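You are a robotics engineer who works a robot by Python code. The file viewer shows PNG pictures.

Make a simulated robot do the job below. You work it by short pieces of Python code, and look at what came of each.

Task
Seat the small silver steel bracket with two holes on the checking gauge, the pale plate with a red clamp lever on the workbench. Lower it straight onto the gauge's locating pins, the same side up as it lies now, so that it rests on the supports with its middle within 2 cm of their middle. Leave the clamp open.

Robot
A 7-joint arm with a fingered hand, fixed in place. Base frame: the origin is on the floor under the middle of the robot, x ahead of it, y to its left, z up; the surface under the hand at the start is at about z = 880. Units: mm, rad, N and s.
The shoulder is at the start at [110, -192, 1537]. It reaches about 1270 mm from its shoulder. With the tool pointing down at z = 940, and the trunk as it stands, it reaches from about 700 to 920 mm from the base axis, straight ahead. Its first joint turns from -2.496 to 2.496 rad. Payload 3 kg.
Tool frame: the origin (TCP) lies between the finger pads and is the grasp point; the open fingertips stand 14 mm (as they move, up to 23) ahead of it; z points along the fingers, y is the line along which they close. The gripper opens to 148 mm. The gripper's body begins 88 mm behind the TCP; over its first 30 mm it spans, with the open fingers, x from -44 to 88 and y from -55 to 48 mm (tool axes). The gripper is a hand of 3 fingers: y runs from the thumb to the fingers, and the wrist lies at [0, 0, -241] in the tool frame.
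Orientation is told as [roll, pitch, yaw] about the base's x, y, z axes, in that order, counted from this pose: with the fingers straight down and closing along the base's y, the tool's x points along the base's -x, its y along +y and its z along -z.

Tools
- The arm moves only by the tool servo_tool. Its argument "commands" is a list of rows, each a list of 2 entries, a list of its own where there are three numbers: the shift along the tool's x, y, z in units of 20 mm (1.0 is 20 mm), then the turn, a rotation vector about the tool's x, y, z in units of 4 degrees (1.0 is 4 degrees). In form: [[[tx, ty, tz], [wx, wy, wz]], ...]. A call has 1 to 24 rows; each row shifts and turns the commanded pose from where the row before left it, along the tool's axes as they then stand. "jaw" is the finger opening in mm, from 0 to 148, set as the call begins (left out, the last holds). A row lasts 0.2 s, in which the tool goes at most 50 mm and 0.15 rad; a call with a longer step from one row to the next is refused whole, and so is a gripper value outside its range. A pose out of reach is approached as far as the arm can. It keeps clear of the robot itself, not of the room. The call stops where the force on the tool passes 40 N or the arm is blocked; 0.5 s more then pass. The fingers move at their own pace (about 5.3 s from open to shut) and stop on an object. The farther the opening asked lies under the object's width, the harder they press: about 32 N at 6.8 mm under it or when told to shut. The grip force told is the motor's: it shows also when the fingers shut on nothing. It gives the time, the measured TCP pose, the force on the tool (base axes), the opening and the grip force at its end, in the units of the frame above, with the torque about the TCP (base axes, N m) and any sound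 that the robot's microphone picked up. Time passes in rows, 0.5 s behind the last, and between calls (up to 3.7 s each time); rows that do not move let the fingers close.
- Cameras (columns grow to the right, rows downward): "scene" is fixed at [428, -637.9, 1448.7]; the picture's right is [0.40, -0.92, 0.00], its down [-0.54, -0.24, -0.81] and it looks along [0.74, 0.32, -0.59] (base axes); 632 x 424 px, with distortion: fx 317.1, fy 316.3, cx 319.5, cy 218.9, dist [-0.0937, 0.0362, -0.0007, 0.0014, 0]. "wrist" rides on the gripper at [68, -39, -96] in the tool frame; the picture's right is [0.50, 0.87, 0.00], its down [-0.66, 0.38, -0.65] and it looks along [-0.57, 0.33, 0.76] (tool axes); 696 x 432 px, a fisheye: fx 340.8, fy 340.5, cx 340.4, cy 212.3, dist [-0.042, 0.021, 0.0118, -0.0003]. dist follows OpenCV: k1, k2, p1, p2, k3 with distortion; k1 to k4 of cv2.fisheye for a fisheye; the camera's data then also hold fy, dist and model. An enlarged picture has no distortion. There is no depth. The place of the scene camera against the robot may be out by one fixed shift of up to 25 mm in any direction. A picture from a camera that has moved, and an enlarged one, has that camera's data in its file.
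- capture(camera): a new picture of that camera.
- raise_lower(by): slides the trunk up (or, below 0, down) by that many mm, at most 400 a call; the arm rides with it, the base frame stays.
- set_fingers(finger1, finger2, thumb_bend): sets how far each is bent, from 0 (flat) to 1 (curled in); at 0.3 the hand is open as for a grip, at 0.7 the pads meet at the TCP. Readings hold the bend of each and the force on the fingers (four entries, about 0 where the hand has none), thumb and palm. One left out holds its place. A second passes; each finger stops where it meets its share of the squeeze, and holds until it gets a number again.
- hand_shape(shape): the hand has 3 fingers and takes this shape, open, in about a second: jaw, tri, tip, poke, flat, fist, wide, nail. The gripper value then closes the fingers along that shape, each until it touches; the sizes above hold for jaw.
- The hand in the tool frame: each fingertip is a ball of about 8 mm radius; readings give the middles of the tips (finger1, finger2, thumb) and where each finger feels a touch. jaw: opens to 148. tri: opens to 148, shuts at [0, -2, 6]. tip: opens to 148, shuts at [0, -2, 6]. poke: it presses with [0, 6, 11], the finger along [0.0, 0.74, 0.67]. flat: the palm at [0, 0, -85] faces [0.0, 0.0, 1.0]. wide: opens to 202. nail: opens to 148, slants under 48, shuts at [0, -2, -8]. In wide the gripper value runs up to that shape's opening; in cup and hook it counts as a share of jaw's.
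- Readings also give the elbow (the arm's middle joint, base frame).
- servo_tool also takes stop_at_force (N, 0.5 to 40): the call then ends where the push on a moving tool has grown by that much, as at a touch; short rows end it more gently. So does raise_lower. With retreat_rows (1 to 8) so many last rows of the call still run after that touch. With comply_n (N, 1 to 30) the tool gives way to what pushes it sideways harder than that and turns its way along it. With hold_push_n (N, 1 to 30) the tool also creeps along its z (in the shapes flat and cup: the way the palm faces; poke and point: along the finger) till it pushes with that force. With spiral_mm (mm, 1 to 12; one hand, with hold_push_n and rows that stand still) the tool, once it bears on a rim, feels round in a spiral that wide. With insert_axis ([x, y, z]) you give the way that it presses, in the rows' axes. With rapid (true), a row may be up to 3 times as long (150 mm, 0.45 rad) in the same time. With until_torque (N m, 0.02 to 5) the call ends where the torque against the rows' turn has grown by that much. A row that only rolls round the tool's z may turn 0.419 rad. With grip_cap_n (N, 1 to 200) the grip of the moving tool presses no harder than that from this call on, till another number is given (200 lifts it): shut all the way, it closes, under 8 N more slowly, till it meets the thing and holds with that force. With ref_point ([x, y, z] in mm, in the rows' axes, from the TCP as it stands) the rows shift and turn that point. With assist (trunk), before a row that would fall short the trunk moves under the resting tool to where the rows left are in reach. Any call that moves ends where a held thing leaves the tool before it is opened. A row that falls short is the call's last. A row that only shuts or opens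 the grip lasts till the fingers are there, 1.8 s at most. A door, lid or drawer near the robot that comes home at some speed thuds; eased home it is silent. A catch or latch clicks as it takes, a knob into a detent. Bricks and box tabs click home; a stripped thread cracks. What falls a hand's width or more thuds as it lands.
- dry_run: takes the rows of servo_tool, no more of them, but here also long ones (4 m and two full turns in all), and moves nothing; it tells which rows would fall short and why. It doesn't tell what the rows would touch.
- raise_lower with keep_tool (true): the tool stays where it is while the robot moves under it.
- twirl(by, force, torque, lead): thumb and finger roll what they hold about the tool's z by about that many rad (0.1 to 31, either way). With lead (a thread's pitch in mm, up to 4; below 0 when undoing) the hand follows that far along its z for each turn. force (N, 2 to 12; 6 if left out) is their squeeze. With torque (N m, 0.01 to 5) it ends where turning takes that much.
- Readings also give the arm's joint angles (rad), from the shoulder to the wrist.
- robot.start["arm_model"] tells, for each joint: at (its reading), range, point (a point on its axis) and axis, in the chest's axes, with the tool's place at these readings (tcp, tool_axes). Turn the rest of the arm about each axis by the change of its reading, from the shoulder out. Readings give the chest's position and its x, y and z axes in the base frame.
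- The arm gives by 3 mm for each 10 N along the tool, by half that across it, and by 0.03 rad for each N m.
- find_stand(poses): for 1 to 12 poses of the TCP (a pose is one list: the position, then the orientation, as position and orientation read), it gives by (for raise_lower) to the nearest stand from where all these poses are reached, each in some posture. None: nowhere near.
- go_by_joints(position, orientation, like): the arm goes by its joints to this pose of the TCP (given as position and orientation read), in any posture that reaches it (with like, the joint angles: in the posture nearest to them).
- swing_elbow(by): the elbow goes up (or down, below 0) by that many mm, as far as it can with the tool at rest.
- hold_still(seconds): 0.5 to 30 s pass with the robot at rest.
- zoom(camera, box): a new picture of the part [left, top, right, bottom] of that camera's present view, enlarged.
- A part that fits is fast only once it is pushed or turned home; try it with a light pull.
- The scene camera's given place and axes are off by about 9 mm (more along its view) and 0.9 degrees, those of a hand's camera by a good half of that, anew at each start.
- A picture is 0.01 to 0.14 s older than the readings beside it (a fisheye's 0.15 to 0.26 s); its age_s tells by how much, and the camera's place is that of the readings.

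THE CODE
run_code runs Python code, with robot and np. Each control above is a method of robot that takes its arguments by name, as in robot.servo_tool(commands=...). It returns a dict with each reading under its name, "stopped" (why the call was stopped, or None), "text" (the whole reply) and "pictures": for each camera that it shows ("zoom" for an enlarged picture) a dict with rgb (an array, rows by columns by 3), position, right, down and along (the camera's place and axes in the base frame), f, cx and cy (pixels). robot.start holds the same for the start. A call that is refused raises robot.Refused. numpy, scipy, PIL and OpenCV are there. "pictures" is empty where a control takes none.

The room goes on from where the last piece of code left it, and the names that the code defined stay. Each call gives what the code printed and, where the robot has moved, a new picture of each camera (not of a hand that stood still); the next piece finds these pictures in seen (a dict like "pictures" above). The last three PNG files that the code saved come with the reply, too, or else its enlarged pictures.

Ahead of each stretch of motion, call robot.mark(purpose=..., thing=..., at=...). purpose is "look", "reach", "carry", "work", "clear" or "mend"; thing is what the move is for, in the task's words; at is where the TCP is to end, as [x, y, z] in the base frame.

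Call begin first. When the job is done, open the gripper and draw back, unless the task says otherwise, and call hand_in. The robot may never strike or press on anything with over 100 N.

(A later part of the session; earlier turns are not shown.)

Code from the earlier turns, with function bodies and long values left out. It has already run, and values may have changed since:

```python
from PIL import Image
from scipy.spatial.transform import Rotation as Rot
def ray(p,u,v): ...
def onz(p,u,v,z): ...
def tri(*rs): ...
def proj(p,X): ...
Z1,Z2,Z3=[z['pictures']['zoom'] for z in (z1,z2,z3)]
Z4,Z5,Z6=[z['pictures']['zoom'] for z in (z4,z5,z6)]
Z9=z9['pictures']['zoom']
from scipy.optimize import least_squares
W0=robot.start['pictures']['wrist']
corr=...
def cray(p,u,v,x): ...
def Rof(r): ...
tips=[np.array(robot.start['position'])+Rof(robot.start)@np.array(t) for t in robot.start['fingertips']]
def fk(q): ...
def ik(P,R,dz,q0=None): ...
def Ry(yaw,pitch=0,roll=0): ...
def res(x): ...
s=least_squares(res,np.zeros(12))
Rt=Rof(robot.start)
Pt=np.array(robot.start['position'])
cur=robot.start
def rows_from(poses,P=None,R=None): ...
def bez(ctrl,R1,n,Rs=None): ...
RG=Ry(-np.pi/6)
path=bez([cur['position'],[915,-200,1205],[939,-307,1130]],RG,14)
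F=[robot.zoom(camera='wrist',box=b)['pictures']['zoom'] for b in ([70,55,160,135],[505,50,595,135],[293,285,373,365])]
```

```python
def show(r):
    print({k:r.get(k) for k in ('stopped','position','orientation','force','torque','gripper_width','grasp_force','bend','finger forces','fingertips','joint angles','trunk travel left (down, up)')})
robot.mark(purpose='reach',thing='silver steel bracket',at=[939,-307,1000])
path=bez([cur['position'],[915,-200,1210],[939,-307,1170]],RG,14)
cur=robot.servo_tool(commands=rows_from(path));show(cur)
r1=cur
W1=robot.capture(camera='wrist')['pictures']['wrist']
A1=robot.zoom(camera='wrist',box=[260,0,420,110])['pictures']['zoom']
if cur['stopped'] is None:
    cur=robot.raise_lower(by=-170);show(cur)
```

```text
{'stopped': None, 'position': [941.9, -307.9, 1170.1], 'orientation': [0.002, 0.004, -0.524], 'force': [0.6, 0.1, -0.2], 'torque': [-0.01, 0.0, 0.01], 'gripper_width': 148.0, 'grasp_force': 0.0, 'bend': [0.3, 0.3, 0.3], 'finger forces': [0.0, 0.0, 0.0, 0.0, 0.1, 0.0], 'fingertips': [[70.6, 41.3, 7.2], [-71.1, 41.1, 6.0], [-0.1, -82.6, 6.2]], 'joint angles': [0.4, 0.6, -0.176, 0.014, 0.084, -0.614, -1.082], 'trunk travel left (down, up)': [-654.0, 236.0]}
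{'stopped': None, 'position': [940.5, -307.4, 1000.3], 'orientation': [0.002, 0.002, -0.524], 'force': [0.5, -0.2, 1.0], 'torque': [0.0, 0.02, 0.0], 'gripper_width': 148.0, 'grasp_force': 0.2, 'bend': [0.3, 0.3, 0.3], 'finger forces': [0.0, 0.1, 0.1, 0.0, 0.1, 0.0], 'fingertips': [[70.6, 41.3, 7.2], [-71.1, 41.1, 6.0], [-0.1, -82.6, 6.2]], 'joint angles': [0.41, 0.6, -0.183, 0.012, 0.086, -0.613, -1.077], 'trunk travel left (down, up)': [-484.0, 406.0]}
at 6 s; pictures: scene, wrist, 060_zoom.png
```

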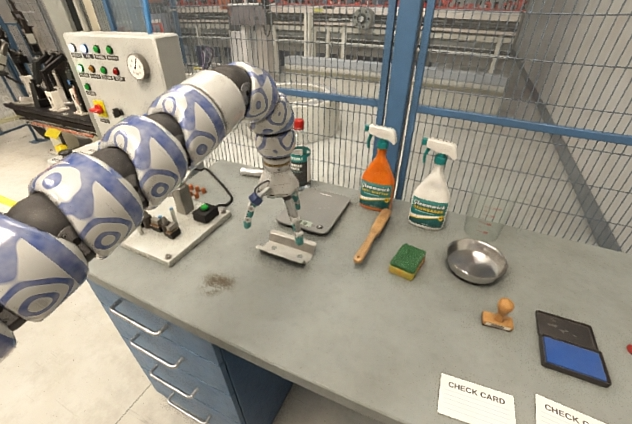

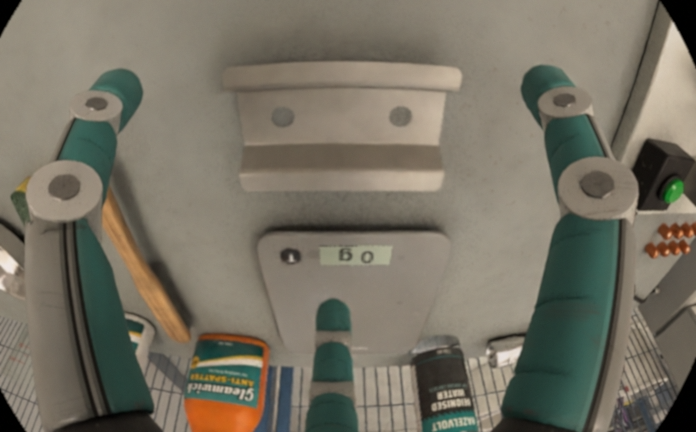

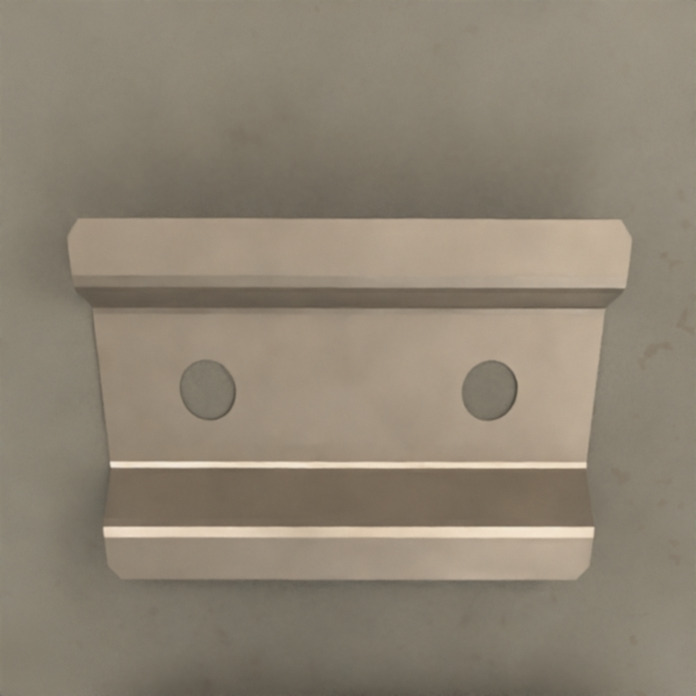

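```python
r2=cur;W2=seen['wrist']
A2=robot.zoom(camera='wrist',box=[212,40,472,210])['pictures']['zoom']
B2=robot.zoom(camera='scene',box=[225,175,345,275])['pictures']['zoom']
Image.fromarray(W1['rgb']).resize((1392,864),Image.BICUBIC).save('w1.png')
Image.fromarray(A2['rgb']).save('a2.png');Image.fromarray(B2['rgb']).save('b2.png')
for p in (W1,A1,A2,B2):print({a:(b if a!='rgb' else b.shape) for a,b in p.items()})
```

```text
{'position': array([ 863. , -307.9, 1266.6]), 'right': array([-0.   ,  1.   ,  0.003]), 'down': array([ 0.76 , -0.002,  0.65 ]), 'along': array([ 0.65 ,  0.002, -0.76 ]), 'f': 340.8, 'cx': 340.4, 'cy': 212.3, 'fy': 340.5, 'dist': array([-0.042,  0.021,  0.012, -0.   ]), 'model': 'fisheye', 'age_s': 0.216, 'rgb': (432, 696, 3)}
{'position': array([ 863. , -307.9, 1266.6]), 'right': array([-0.   ,  1.   ,  0.003]), 'down': array([ 0.76 , -0.002,  0.65 ]), 'along': array([ 0.65 ,  0.002, -0.76 ]), 'f': 1233.4, 'cx': 349.8, 'cy': 1002.0, 'age_s': 0.216, 'rgb': (696, 696, 3)}
{'position': array([ 862.3, -306.6, 1097.1]), 'right': array([-0.   ,  1.   ,  0.003]), 'down': array([ 0.758, -0.001,  0.652]), 'along': array([ 0.652,  0.002, -0.758]), 'f': 773.5, 'cx': 343.0, 'cy': 581.7, 'age_s': 0.213, 'rgb': (696, 696, 3)}
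{'position': array([ 428. , -637.9, 1448.7]), 'right': array([ 0.4  , -0.917,  0.   ]), 'down': array([-0.542, -0.236, -0.806]), 'along': array([ 0.739,  0.322, -0.592]), 'f': 1316.7, 'cx': 461.4, 'cy': 184.6, 'age_s': 0.046, 'rgb': (421, 632, 3)}
at 6 s; pictures: w1.png, a2.png, b2.png
```

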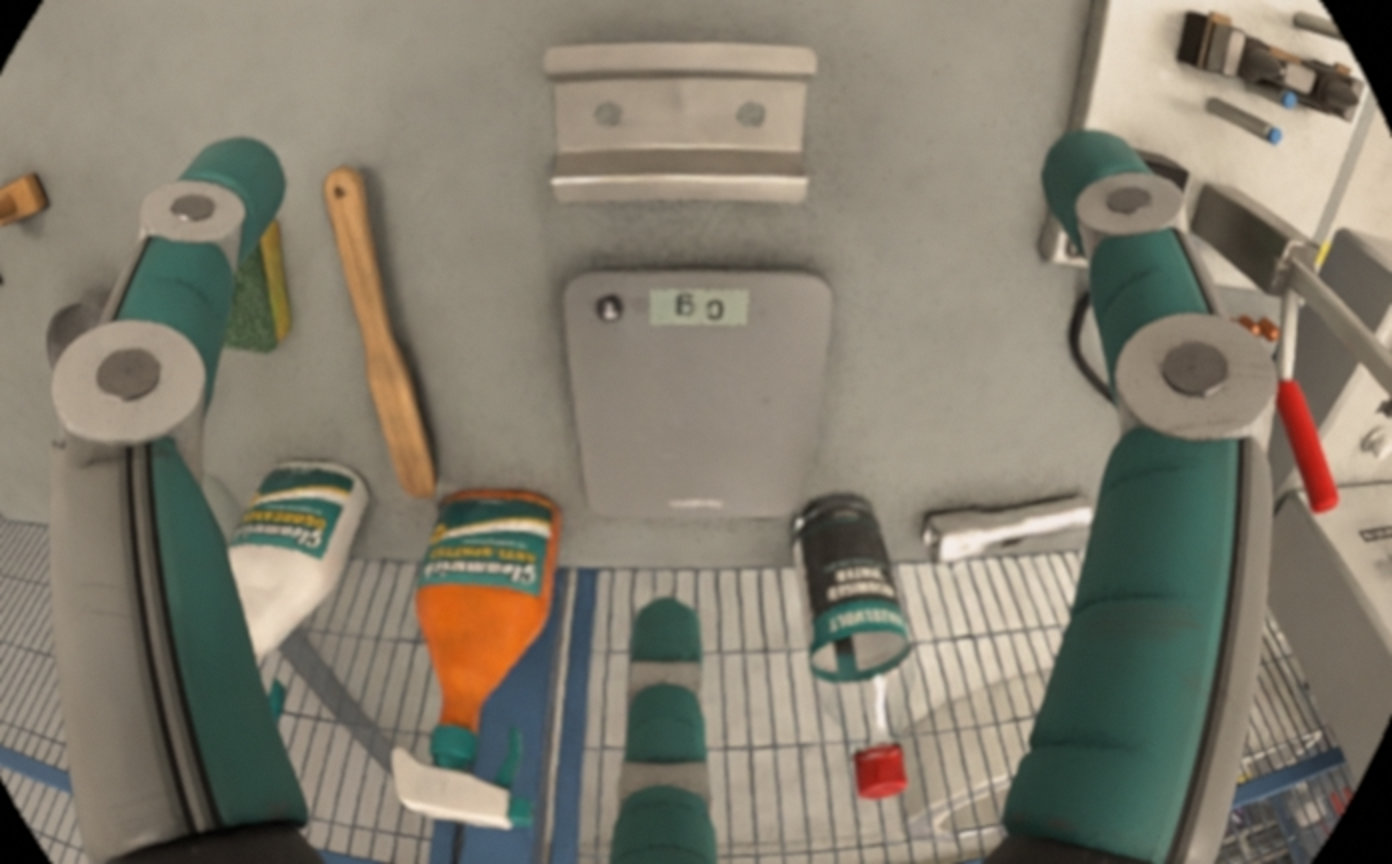

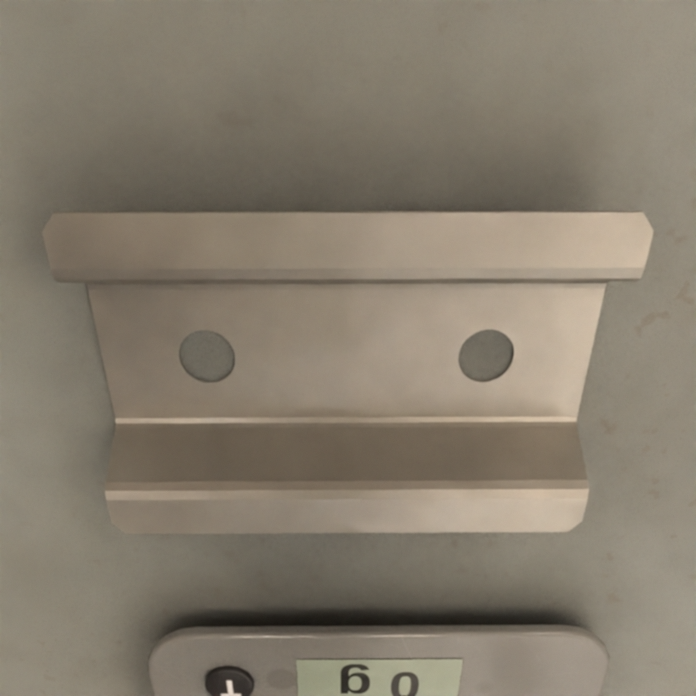

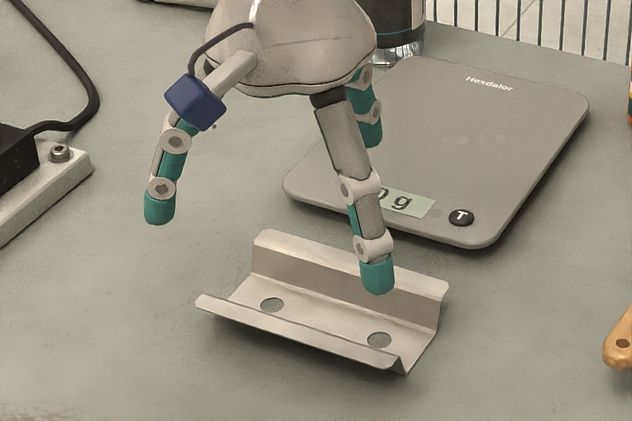

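```python
corr['h1']+=[(A1,490,390.5),(A2,486.5,355.5)];corr['h2']+=[(A1,208,390),(A2,207,356)]
corr['wfl']+=[(A1,586,462),(A2,577,417)];corr['wfr']+=[(A1,111,462),(A2,116,418)]
corr['flNL2']+=[(A1,622,220),(A2,643,211)];corr['flNL']+=[(A1,632,238),(A2,654,230)]
corr['flNR']=[(Z1,391,336),(A1,78,218),(A2,52,213)]
corr['flFL2']+=[(A1,577,580),(A2,568,533)];corr['flFL']+=[(A1,590,567),(A2,583,523)]
corr['flFR']=[(Z1,496,188),(A1,122,579),(A2,127,533)]
corr['lcd1']+=[(A2,463,659)];corr['lcd4']+=[(A2,296,659)]
corr['bf']+=[(W1,637.5,67)];corr['bm']+=[(W1,644.5,49.5)]
corr['j_t1']=[(B2,345,191),(W2,64,186)];corr['j_t2']=[(B2,360,249),(W2,96,104)]
corr['j_f1']=[(B2,175,141),(W2,597,183)];corr['j_f2']=[(B2,162,188),(W2,564,100)]
def Cm(p):
    M=np.array([p['right'],p['down'],p['along']]).T;u,_,vt=np.linalg.svd(M);return u@vt
def isS(p): return abs(p['position'][0]-428)<1
def cray(p,u,v,x):
    o,d=ray(p,u,v)
    if isS(p): return o+x[0:3],Rot.from_rotvec(x[3:6]).apply(d)
    C=Cm(p);return o+C@x[6:9],Rot.from_rotvec(C@x[9:12]).apply(d)
def tipsof(r,out=2):
    T=np.array(r['fingertips'],float);T[:,:2]*=(1+out/np.linalg.norm(T[:,:2],axis=1))[:,None]
    return np.array(r['position'])+T@Rof(r).T
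fixed=[(tipsof(robot.start)[2],(Z6,388,359)),(tipsof(robot.start)[0],(Z6,216,363)),(tipsof(r2)[2],(B2,378,281)),(tipsof(r2)[0],(B2,158,212)),(tipsof(r2)[1],(B2,369,136))]
def BA():
    names=list(corr);P0=np.array([tri(*[ray(*o) for o in corr[n]])[0] for n in names])
    keys=sorted({tuple(o[0]['position']) for n in names for o in corr[n] if not isS(o[0])})
    def f(x):
        P=x[12:12+3*len(names)].reshape(-1,3);E=x[12+3*len(names):].reshape(-1,6);r=[]
        for n,X in zip(names,P):
            for ob in corr[n]:
                o,d=cray(*ob,x)
                if not isS(ob[0]):
                    e=E[keys.index(tuple(ob[0]['position']))];o=o+e[:3];d=d+np.cross(e[3:],d)
                v=(X-o)/np.linalg.norm(X-o);r+=list(np.cross(v,d)*ob[0]['f']/1.5)
        for X,ob in fixed:
            o,d=cray(*ob,x);r+=list(np.cross(X-o,d)/1.5)
        r+=list(x[0:3]/15)+list(x[3:6]/0.012)+list(x[6:9]/[3,3,5])+list(x[9:12]/0.007)+list((E/[.7,.7,.7,.0015,.0015,.0015]).ravel())
        return np.array(r)
    s=least_squares(f,np.r_[np.zeros(12),P0.ravel(),np.zeros(6*len(keys))],loss='soft_l1',x_scale='jac',max_nfev=25)
    print(s.cost,s.x[:12],s.x[12+3*len(names):].reshape(-1,6))
    return s.x[:12],dict(zip(names,s.x[12:12+3*len(names)].reshape(-1,3)))
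X,PT=BA()
for n,p in PT.items():print(n,p)
```

```text
18.794387413213556 [-13.887  -9.959   4.965  -0.003  -0.013   0.019   0.138  -1.018   6.549   0.002   0.003   0.002] [[-0.242  0.002 -0.611 -0.     0.     0.   ]
 [ 0.434 -0.575  1.095 -0.001 -0.001 -0.   ]
 [-0.137  0.423 -0.24   0.001  0.     0.   ]]
pinL [866.753 104.985 961.679]
pinR [866.926  25.5   961.69 ]
bn [828.924  94.659 963.117]
bm [882.312  64.969 939.544]
bf [904.274  35.324 962.754]
h1 [ 960.991 -264.763  883.556]
h2 [ 960.587 -344.316  884.377]
wfl [ 980.641 -235.202  883.768]
wfr [ 980.335 -374.098  884.317]
T [1079.582 -346.741  902.17 ]
lcd1 [1068.037 -262.748  900.207]
lcd2 [1091.676 -262.649  900.114]
lcd3 [1091.793 -322.19   900.064]
lcd4 [1068.505 -322.815  899.745]
green [975.631 -19.247 940.806]
screwFL [1019.709  179.693  907.549]
screwFR [1020.06   -49.358  908.637]
redtop [1069.716   65.814 1096.709]
rubber [ 944.429   64.436 1100.155]
armtop [ 988.452   66.048 1102.906]
clampbase [957.115  49.25  903.346]
flFL [1002.269 -234.765  907.416]
flFL2 [1006.175 -238.456  907.283]
flNL [ 920.46  -234.72   905.902]
flNL2 [ 916.518 -238.284  906.453]
flNR [ 916.131 -370.827  907.713]
flFR [1005.008 -370.233  908.583]
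j_t1 [ 896.119 -363.139 1049.254]
j_t2 [ 890.475 -373.765 1018.284]
j_f1 [ 895.306 -257.412 1050.34 ]
j_f2 [ 890.172 -247.953 1019.692]
at 6 s; pictures: none, as the robot has not moved
```

```python
lat=np.array([.5,.866,0])
def BA():
    names=list(corr);P0=np.array([tri(*[ray(*o) for o in corr[n]])[0] for n in names])
    keys=sorted({tuple(o[0]['position']) for n in names for o in corr[n] if not isS(o[0])})
    def f(x):
        P=x[12:12+3*len(names)].reshape(-1,3);E=x[12+3*len(names):].reshape(-1,6);r=[]
        for n,X in zip(names,P):
            for ob in corr[n]:
                o,d=cray(*ob,x)
                if not isS(ob[0]):
                    e=E[keys.index(tuple(ob[0]['position']))];o=o+e[:3];d=d+np.cross(e[3:],d)
                v=(X-o)/np.linalg.norm(X-o);r+=list(np.cross(v,d)*ob[0]['f']/1.5)
        for X,ob in fixed:
            o,d=cray(*ob,x);r+=list(np.cross(X-o,d)/1.5)
        D=dict(zip(names,P));L=Rof(r2)@lat;e=E[keys.index(tuple(W2['position']))]
        for a,b in (('j_t1','j_f1'),('j_t2','j_f2')): r.append((((D[a]+D[b])/2-r2['position']-e[:3])@L+0.15)/0.3)
        o,d=cray(F[2],358,230,x);L0=Rof(robot.start)@lat;t=tips[1];r.append((o+d*np.linalg.norm(t-o)-t)@L0/0.4)
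        r+=list(x[0:3]/15)+list(x[3:6]/0.012)+list(x[6:9]/[3,3,5])+list(x[9:12]/0.007)+list((E/[.7,.7,.7,.0015,.0015,.0015]).ravel())
        return np.array(r)
    s=least_squares(f,np.r_[np.zeros(12),P0.ravel(),np.zeros(6*len(keys))],loss='soft_l1',x_scale='jac',max_nfev=25)
    print(s.cost,s.x[:12],s.x[12+3*len(names):].reshape(-1,6))
    return s.x[:12],dict(zip(names,s.x[12:12+3*len(names)].reshape(-1,3)))
X,PT=BA()
for n,p in PT.items():print(n,p)
```

```text
48.272586645707584 [-12.561  -4.226   8.899  -0.007  -0.008   0.016   3.761  -0.897   4.585   0.003  -0.002   0.002] [[ 1.837 -1.043 -2.576  0.     0.    -0.   ]
 [-0.037 -2.658  1.374 -0.001 -0.001 -0.   ]
 [-0.256 -0.445 -0.377 -0.001  0.001 -0.   ]]
pinL [866.414 104.73  962.647]
pinR [866.293  25.625 962.882]
bn [828.723  94.574 964.289]
bm [881.765  64.796 940.582]
bf [903.537  35.271 963.724]
h1 [ 958.874 -264.244  885.651]
h2 [ 958.152 -343.564  886.858]
wfl [ 978.574 -234.839  885.715]
wfr [ 977.735 -373.323  886.863]
T [1076.648 -346.416  904.27 ]
lcd1 [1065.557 -262.619  902.068]
lcd2 [1089.06  -262.687  901.83 ]
lcd3 [1088.904 -322.006  902.031]
lcd4 [1065.786 -322.492  901.829]
green [974.503 -19.462 941.718]
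screwFL [1019.391  178.78   907.453]
screwFR [1018.691  -49.767  909.62 ]
redtop [1069.367   65.671 1096.195]
rubber [ 943.743   64.633 1100.237]
armtop [ 987.781   66.148 1102.767]
clampbase [956.279  48.787 904.168]
flFL [1000.172 -234.408  909.262]
flFL2 [1004.05  -238.103  909.146]
flNL [ 918.605 -234.064  907.933]
flNL2 [ 914.665 -237.614  908.513]
flNR [ 913.76  -369.727  910.469]
flFR [1002.417 -369.479  910.932]
j_t1 [ 893.654 -360.627 1052.092]
j_t2 [ 888.528 -372.724 1020.378]
j_f1 [ 887.1   -267.001 1061.471]
j_f2 [ 887.964 -248.276 1023.067]
at 6 s; pictures: none, as the robot has not moved
```

```python
robot.mark(purpose='reach',thing='silver steel bracket',at=[942,-301,910])
RG=Ry(np.radians(-30.2))
path=bez([cur['position'],[941.5,-301,975],[941.5,-301,950],[941.5,-301,910]],RG,9)
cur=robot.servo_tool(commands=rows_from(path));show(cur);r3=cur
B3=robot.zoom(camera='scene',box=[240,210,336,280])['pictures']['zoom']
```

```text
{'stopped': None, 'position': [940.1, -301.3, 908.9], 'orientation': [0.001, -0.007, -0.526], 'force': [-0.2, -0.3, -0.1], 'torque': [0.0, -0.02, 0.01], 'gripper_width': 148.0, 'grasp_force': 0.1, 'bend': [0.3, 0.3, 0.3], 'finger forces': [0.0, 0.0, 0.1, 0.0, 0.1, 0.1], 'fingertips': [[70.6, 41.3, 7.2], [-71.1, 41.1, 6.0], [-0.1, -82.6, 6.2]], 'joint angles': [0.471, 0.567, -0.234, -0.002, 0.058, -0.557, -1.045], 'trunk travel left (down, up)': [-484.0, 406.0]}
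at 9 s; pictures: scene, wrist, 066_zoom.png
```

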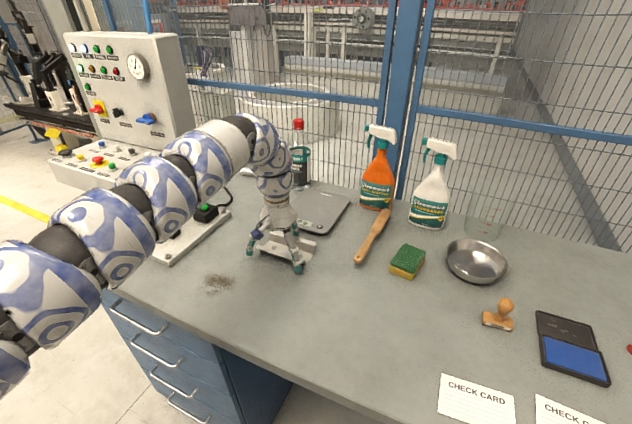

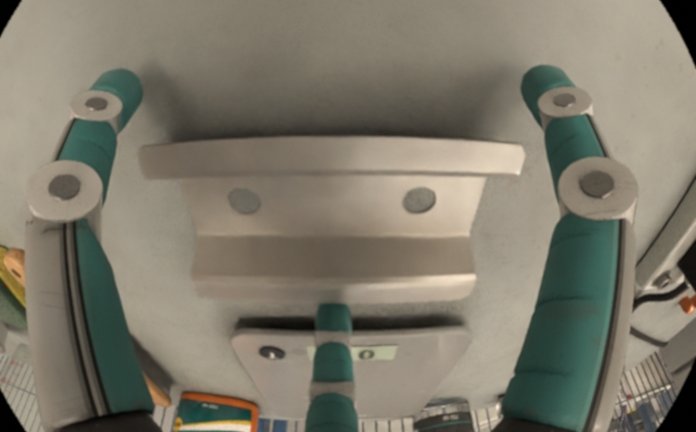

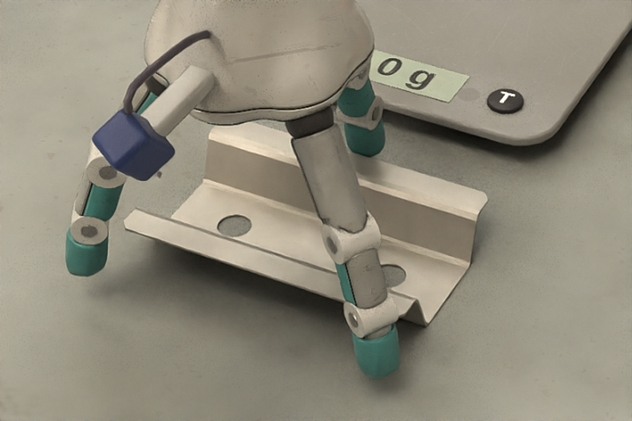

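```python
A3=robot.zoom(camera='wrist',box=[120,100,545,330])['pictures']['zoom']
robot.mark(purpose='reach',thing='silver steel bracket',at=[942,-301,910])
rows=rows_from([([942,-301.3,910],RG)])+[[[0,0,0],[0,0,0]]]*6
cur=robot.servo_tool(commands=rows,jaw=110,grip_cap_n=20);print(cur['text']);r4=cur
B4=robot.zoom(camera='scene',box=[240,210,336,280])['pictures']['zoom']
A4=robot.zoom(camera='wrist',box=[120,100,545,330])['pictures']['zoom']
```

```text
clock: 11.4
position: [943.2, -302.1, 910.2]
orientation: [-0.006, 0.0, -0.525]
force: [0.4, 0.0, -0.3]
mean force: [-0.04, -0.14, 0.09]
torque: [-0.06, 0.0, 0.02]
gripper_width: 106.4
grasp_force: 1.9
shape: jaw
bend: [0.45, 0.38, 0.44]
finger forces: [1.7, 4.0, 0.0, 0.1, 1.8, 0.0]
fingertips: [[47.8, 27.7, 6.4], [-59.8, 32.3, 5.3], [0.3, -62.9, 7.6]]
touch: [[50.5, 35.2, -26.4], [-54.6, 28.6, 3.3], [-6.5, -61.1, -13.0]]
joint angles: [0.412, 0.564, -0.195, 0.003, 0.038, -0.565, -1.065]
elbow: [679.3, -291.9, 1237.7]
joints allow a turn about the tool's z of: [4.189, -1.92]
trunk travel left (down, up): [-484.0, 406.0]
chest position: [3.5, -2.7, 1280.9]
chest axes: [[1.0, 0.0, -0.0026], [0.0, 1.0, 0.0017], [0.0026, -0.0017, 1.0]]
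at 11 s; pictures: scene, wrist, 068_zoom.png, 070_zoom.png, 071_zoom.png
```

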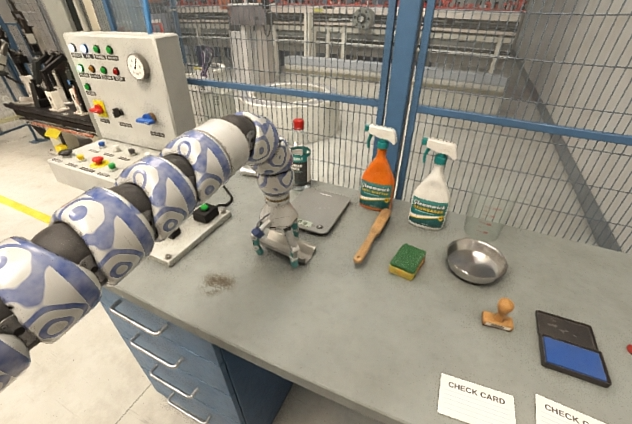

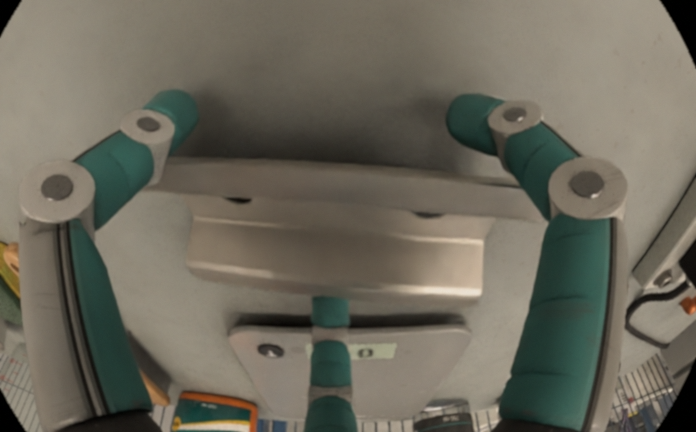

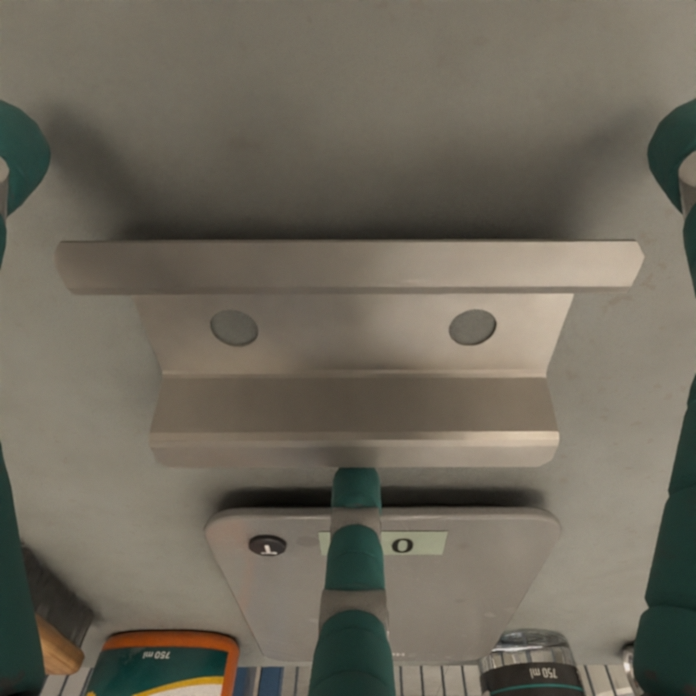

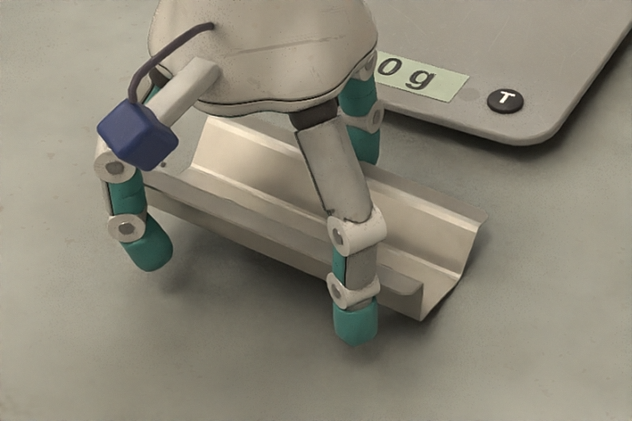

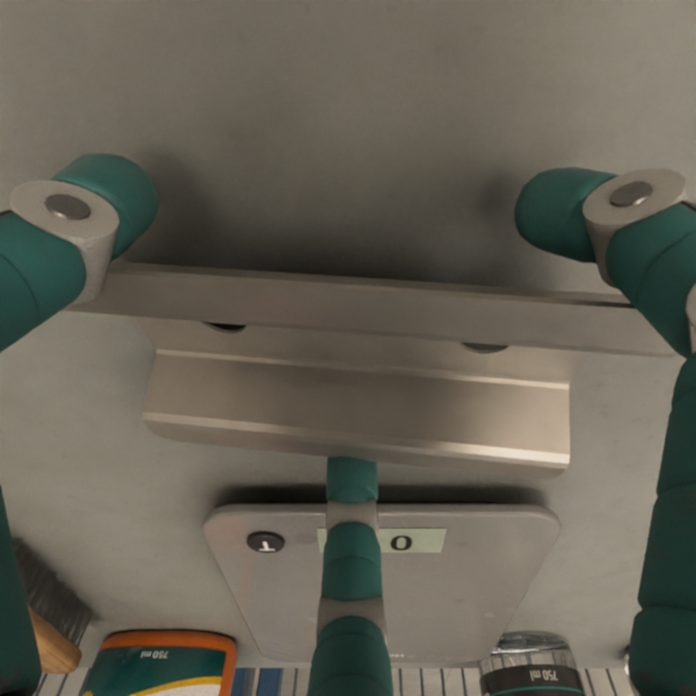

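```python
robot.mark(purpose='mend',thing='silver steel bracket',at=[943,-302,910])
cur=robot.set_fingers(finger1=0.37,thumb_bend=0.37,finger2=0.31);print(cur['text']);r5=cur
B5=robot.zoom(camera='scene',box=[240,210,336,280])['pictures']['zoom']
A5=robot.zoom(camera='wrist',box=[120,100,545,330])['pictures']['zoom']
```

```text
clock: 12.7
position: [943.0, -301.9, 910.4]
orientation: [-0.003, 0.0, -0.526]
force: [0.2, 1.1, 0.2]
mean force: [-0.01, -0.04, -0.07]
torque: [0.05, -0.02, 0.0]
gripper_width: 110.1
grasp_force: 0.0
shape: fingers
bend: [0.37, 0.31, 0.34]
finger forces: [0.3, 0.0, 0.0, 0.1, 0.2, 0.0]
fingertips: [[58.3, 34.1, 7.6], [-69.4, 37.5, 5.8], [0.4, -75.5, 4.9]]
joint angles: [0.41, 0.564, -0.194, 0.005, 0.04, -0.567, -1.065]
elbow: [679.3, -291.9, 1237.7]
trunk travel left (down, up): [-484.0, 406.0]
chest position: [3.3, -2.7, 1280.9]
chest axes: [[1.0, 0.0, -0.0025], [0.0, 1.0, 0.0017], [0.0025, -0.0017, 1.0]]
at 13 s; pictures: scene, wrist, 074_zoom.png, 075_zoom.png
```

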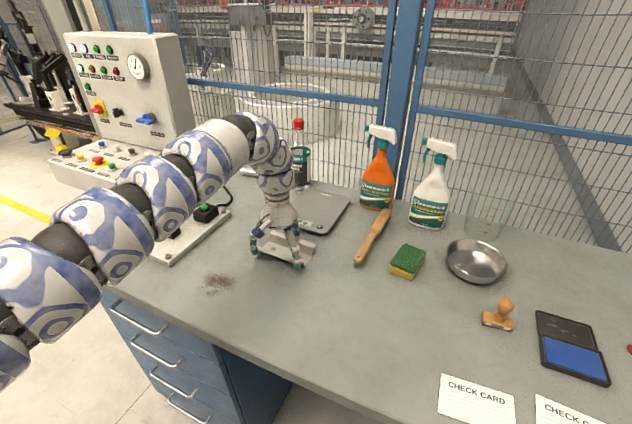

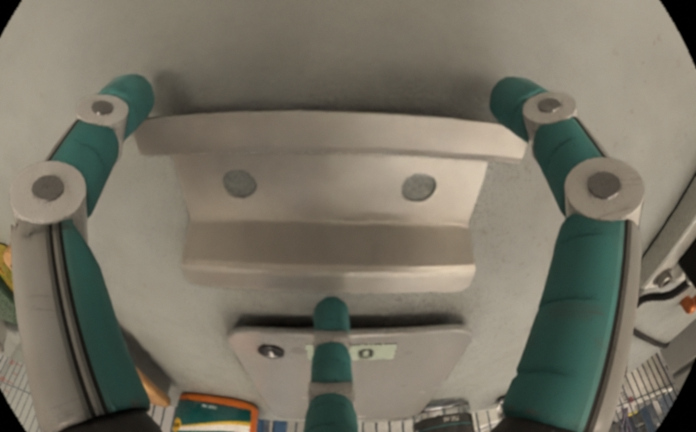

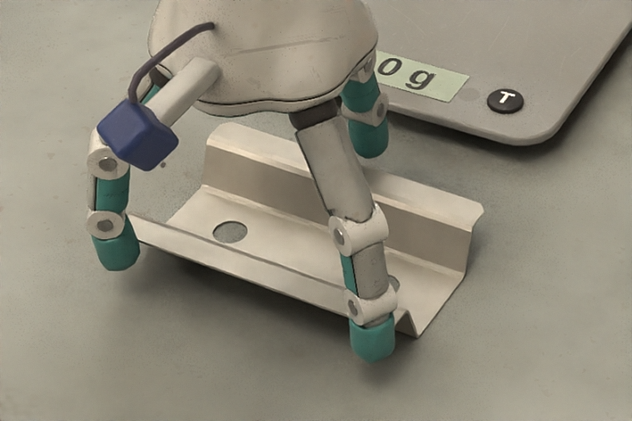

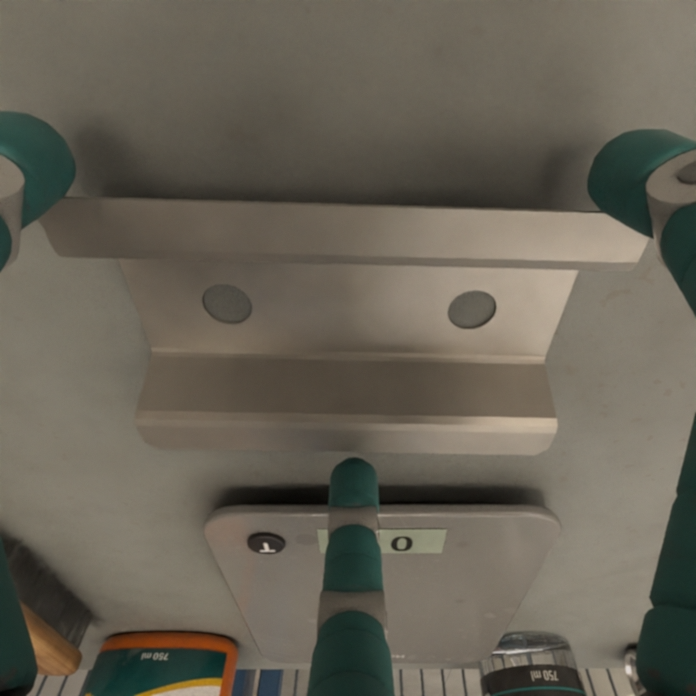

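```python
corr['h1']+=[(A3,472.5,327)];corr['h2']+=[(A3,234,328)];corr['flNL2']+=[(A3,637,240)];corr['flNR']+=[(A3,61,241)];corr['wfl']+=[(A3,546,372)];corr['wfr']+=[(A3,162,372)];corr['flFL2']+=[(A3,538,467)];corr['flFR']+=[(A3,173,467)]
corr['T']+=[(A3,267,546)];corr['lcd1']+=[(A3,447,532)];corr['lcd2']+=[(A3,443,555)]
X,PT=BA()
for n in ('pinL','pinR','h1','h2','flNL2','flNR','flFL2','flFR','j_t2','j_f2','j_t1','j_f1'):print(n,PT[n])
C1=robot.zoom(camera='wrist',box=[470,65,590,175])['pictures']['zoom']
C2=robot.zoom(camera='wrist',box=[70,65,190,175])['pictures']['zoom']
C3=robot.zoom(camera='scene',box=[244,232,292,264])['pictures']['zoom']
```

```text
44.33465995196937 [-13.74   -5.711   9.089  -0.006  -0.009   0.017   3.273  -0.348   4.499   0.004  -0.      0.001] [[ 0.719 -0.379 -2.321  0.     0.    -0.001]
 [ 0.485 -2.312  0.642 -0.001  0.    -0.   ]
 [-0.298 -2.123  0.796  0.    -0.001 -0.   ]
 [-0.385 -0.078 -0.597 -0.     0.001  0.   ]]
pinL [865.576 105.477 962.823]
pinR [865.583  26.25  962.986]
h1 [ 958.843 -263.878  885.204]
h2 [ 958.338 -343.281  886.191]
flNL2 [ 914.461 -237.249  908.294]
flNR [ 914.057 -369.546  909.333]
flFL2 [1003.994 -237.671  908.973]
flFR [1003.084 -369.088  909.822]
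j_t2 [ 888.576 -371.878 1020.568]
j_f2 [ 888.337 -246.895 1021.756]
j_t1 [ 893.86  -360.568 1051.797]
j_f1 [ 889.262 -263.166 1058.191]
at 13 s; pictures: 077_zoom.png, 078_zoom.png, 079_zoom.png
```

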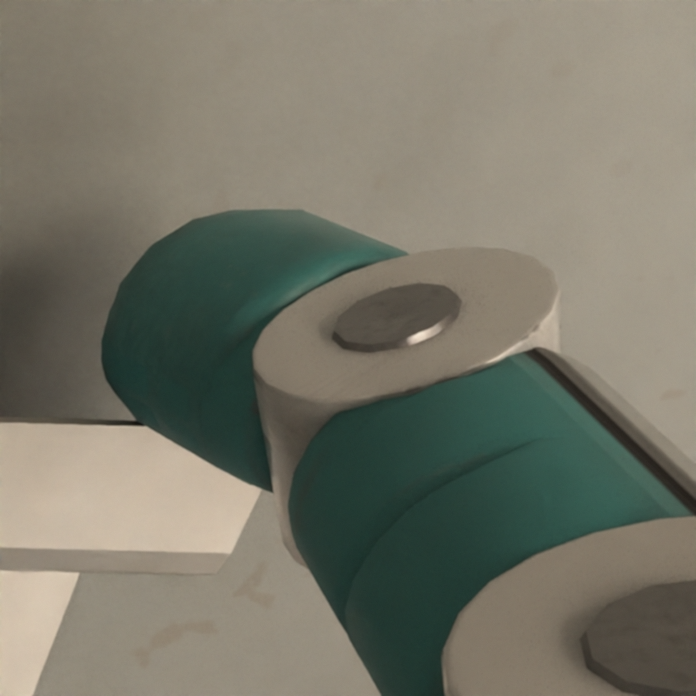

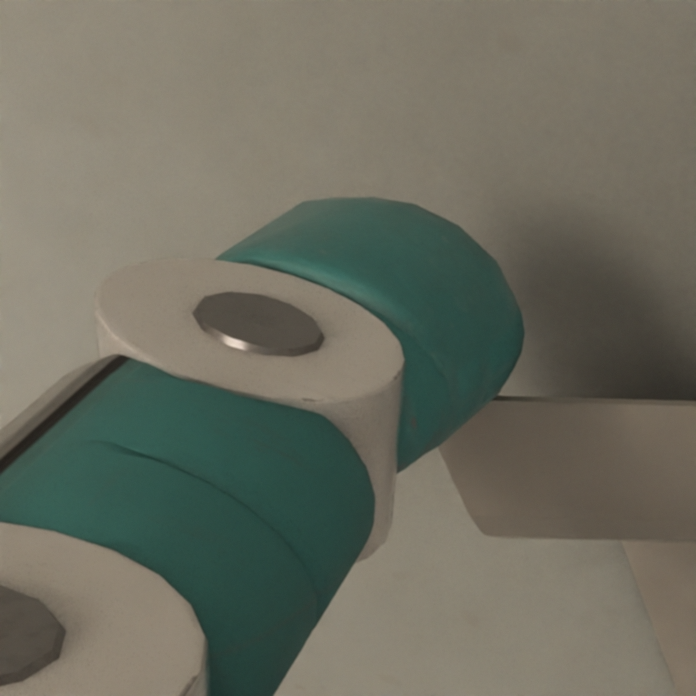

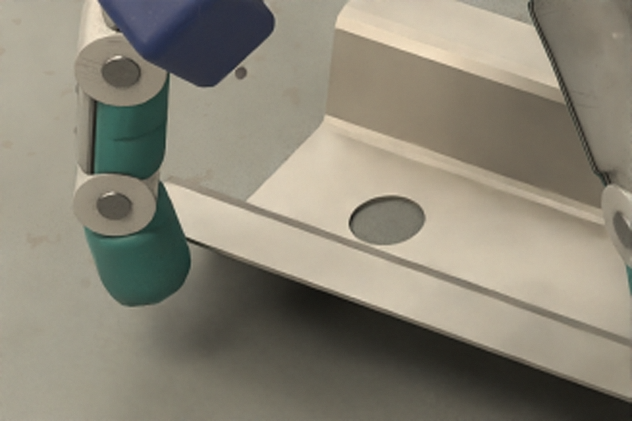

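```python
robot.mark(purpose='reach',thing='silver steel bracket',at=[943,-302,910])
cur=robot.set_fingers(thumb_bend=0.37,finger2=0.36);print(cur['text']);r6=cur
A6=robot.zoom(camera='wrist',box=[120,100,545,330])['pictures']['zoom']
```

```text
clock: 14.2
position: [943.1, -301.9, 910.5]
orientation: [-0.003, 0.0, -0.526]
force: [1.2, -0.5, -0.1]
mean force: [-0.37, 0.03, -0.32]
torque: [-0.01, -0.01, 0.03]
gripper_width: 104.5
grasp_force: 0.2
shape: fingers
bend: [0.37, 0.36, 0.37]
finger forces: [0.1, 0.1, 0.0, 0.1, 0.0, 0.0]
fingertips: [[58.3, 34.1, 7.6], [-61.6, 35.6, 6.2], [0.1, -70.0, 5.7]]
joint angles: [0.41, 0.564, -0.194, 0.005, 0.04, -0.567, -1.066]
elbow: [679.3, -291.9, 1237.7]
trunk travel left (down, up): [-484.0, 406.0]
chest position: [3.4, -2.7, 1280.9]
chest axes: [[1.0, 0.0, -0.0025], [0.0, 1.0, 0.0017], [0.0025, -0.0017, 1.0]]
at 14 s; pictures: scene, wrist, 081_zoom.png
```

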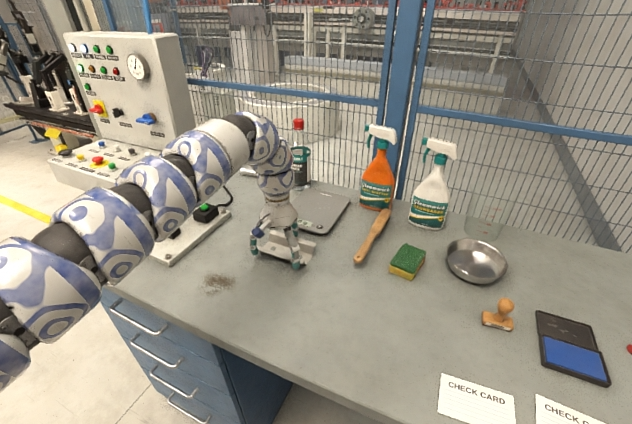

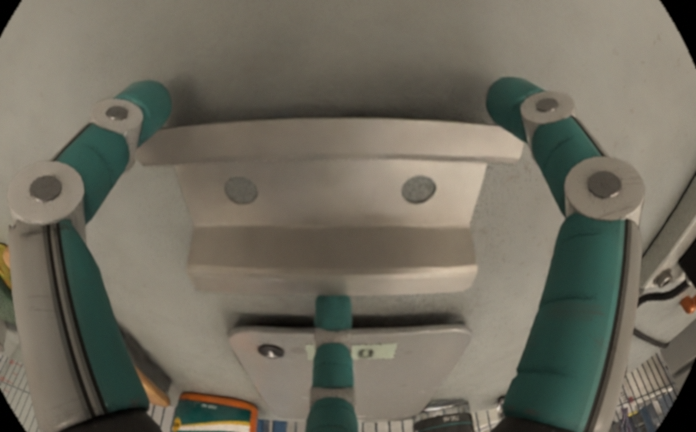

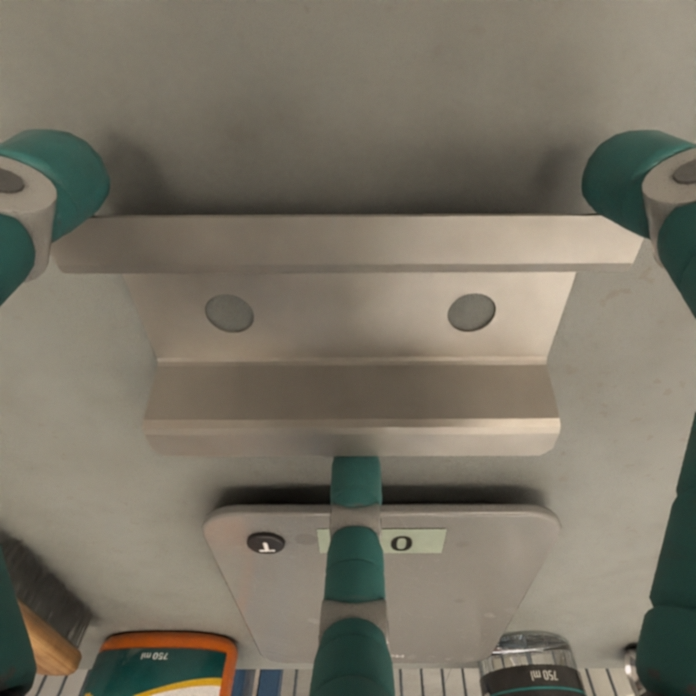

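```python
cur=robot.set_fingers(finger2=0.44);print(cur['text']);r7=cur
A7=robot.zoom(camera='wrist',box=[120,100,545,330])['pictures']['zoom']
B7=robot.zoom(camera='scene',box=[240,210,336,280])['pictures']['zoom']
```

```text
clock: 15.4
position: [942.9, -302.0, 910.5]
orientation: [-0.003, 0.002, -0.526]
force: [0.1, 0.3, -0.1]
mean force: [0.11, -0.1, 0.12]
torque: [-0.02, 0.03, 0.0]
gripper_width: 104.6
grasp_force: 8.9
shape: fingers
bend: [0.37, 0.38, 0.37]
finger forces: [4.6, 8.7, 0.0, 0.1, 4.5, 0.1]
fingertips: [[59.0, 35.2, 6.2], [-59.6, 34.2, 5.5], [-0.5, -68.1, 6.0]]
touch: [[54.0, 38.5, 6.0], [-54.4, 31.2, 5.1], [-5.0, -64.5, 5.0]]
joint angles: [0.408, 0.564, -0.192, 0.005, 0.04, -0.567, -1.066]
elbow: [679.3, -291.9, 1237.7]
trunk travel left (down, up): [-484.0, 406.0]
chest position: [3.3, -2.7, 1280.9]
chest axes: [[1.0, 0.0, -0.0024], [0.0, 1.0, 0.0017], [0.0024, -0.0017, 1.0]]
at 15 s; pictures: scene, wrist, 084_zoom.png, 085_zoom.png
```

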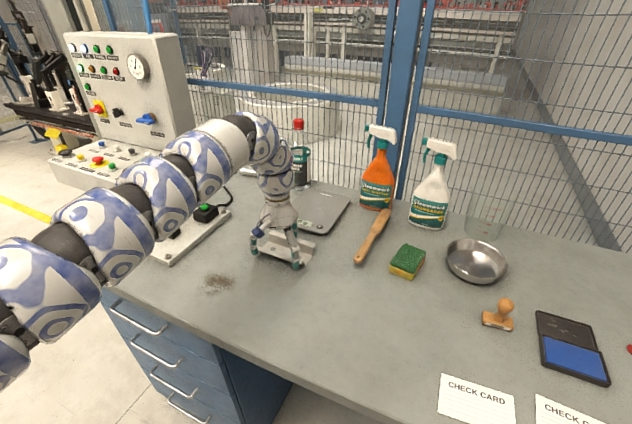

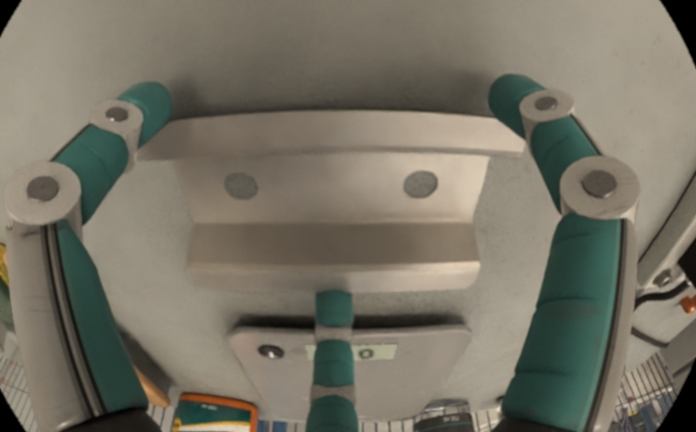

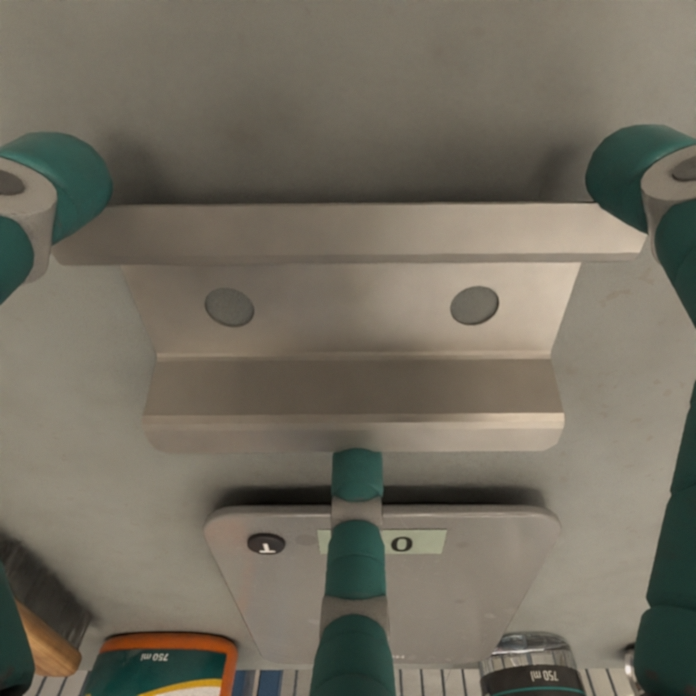

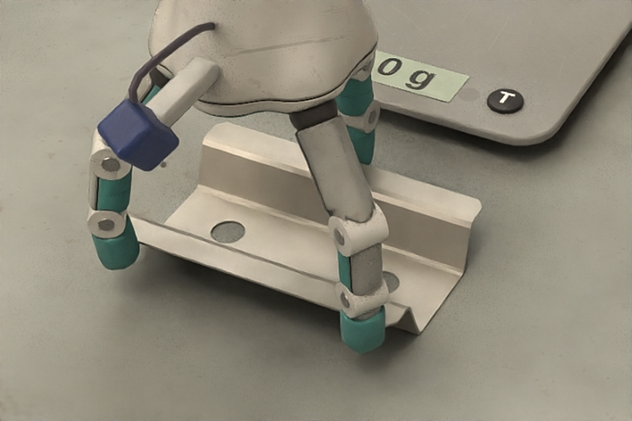

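```python
H=[848.5,67.5,1006]
robot.mark(purpose='carry',thing='silver steel bracket',at=H)
P=np.array(cur['position'])
lift=bez([P,P+[-3,0,40]],RG,5)
RH=Ry(np.radians(-30.2))
carry=bez([lift[-1][0],[925,-300,1040],[845,-180,1030],[848,-20,1018],H],RH,20,Rs=RG)
print(robot.dry_run(commands=rows_from(lift[-1:]+carry+[([848.5,67.5,965],RH)]))['text'])
print(np.array([c[0] for c in carry]))
cur=robot.servo_tool(commands=rows_from(lift));show(cur);print(cur.get('touch'))
t=cur.get('touch')
ok=cur['stopped'] is None and t is not None and len(t)==3 and all(x is not None and len(x)==3 and 1<x[2]<9 for x in t) and cur['finger forces'][1]>6
if ok:
    carry=bez([cur['position'],[925,-300,1040],[845,-180,1030],[848,-20,1018],H],RH,20)
    cur=robot.servo_tool(commands=rows_from(carry));print(cur['text']);r8=cur
    B8=robot.zoom(camera='scene',box=[110,170,206,250])['pictures']['zoom']
    A8=robot.zoom(camera='wrist',box=[120,100,545,330])['pictures']['zoom']
```

```text
every row is in reach
fingertips at the last pose, as now bent (base frame): [[816.0, 130.0, 959.0], [916.0, 69.0, 960.0], [814.0, 10.0, 960.0]]
[[ 939.448 -301.905  953.064]
 [ 937.938 -301.228  960.064]
 [ 934.967 -298.972  970.131]
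 [ 930.116 -293.865  981.702]
 [ 923.172 -284.676  993.293]
 [ 914.264 -270.459 1003.697]
 [ 903.878 -250.738 1012.096]
 [ 892.775 -225.597 1018.089]
 [ 881.837 -195.686 1021.648]
 [ 871.9   -162.156 1023.031]
 [ 863.598 -126.525 1022.674]
 [ 857.267  -90.501 1021.081]
 [ 852.923  -55.797 1018.743]
 [ 850.306  -23.935 1016.079]
 [ 848.987    3.888 1013.413]
 [ 848.487   26.897 1010.972]
 [ 848.397   44.733 1008.913]
 [ 848.44    57.369 1007.344]
 [ 848.485   64.94  1006.348]
 [ 848.5     67.5   1006.   ]]
{'stopped': None, 'position': [938.2, -299.4, 949.7], 'orientation': [-0.003, 0.0, -0.526], 'force': [1.1, -0.2, -1.4], 'torque': [-0.02, 0.03, 0.0], 'gripper_width': 104.5, 'grasp_force': 9.3, 'bend': [0.37, 0.37, 0.37], 'finger forces': [4.4, 8.8, 0.0, 0.1, 4.3, 0.1], 'fingertips': [[58.9, 36.8, 7.3], [-59.6, 34.2, 5.5], [-0.5, -68.1, 6.0]], 'joint angles': [0.461, 0.581, -0.225, 0.009, 0.072, -0.586, -1.047], 'trunk travel left (down, up)': [-484.0, 406.0]}
[[53.3, 38.7, 7.2], [-53.4, 31.4, 6.6], [-5.1, -65.2, 4.6]]
clock: 21.1
position: [849.3, 66.6, 1009.3]
orientation: [0.002, 0.005, -0.527]
force: [0.0, 0.1, -1.8]
torque: [-0.03, 0.05, -0.02]
gripper_width: 104.5
grasp_force: 8.7
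shape: fingers
bend: [0.37, 0.37, 0.37]
finger forces: [4.5, 8.7, 0.0, 0.1, 4.4, 0.0]
fingertips: [[58.9, 36.8, 7.3], [-59.6, 34.2, 5.5], [-0.5, -68.1, 6.0]]
touch: [[52.6, 38.7, 6.8], [-54.2, 31.0, 6.9], [-5.5, -64.4, 4.9]]
joint angles: [0.361, 0.611, -0.456, 0.038, 0.222, -0.627, -0.442]
elbow: [631.4, -84.6, 1294.6]
joints allow a turn about the tool's z of: [3.316, -2.443]
trunk travel left (down, up): [-484.0, 406.0]
chest position: [2.5, -1.2, 1279.4]
chest axes: [[1.0, 0.0, -0.0024], [0.0, 1.0, 0.0008], [0.0024, -0.0008, 1.0]]
at 21 s; pictures: scene, wrist, 090_zoom.png, 091_zoom.png
```

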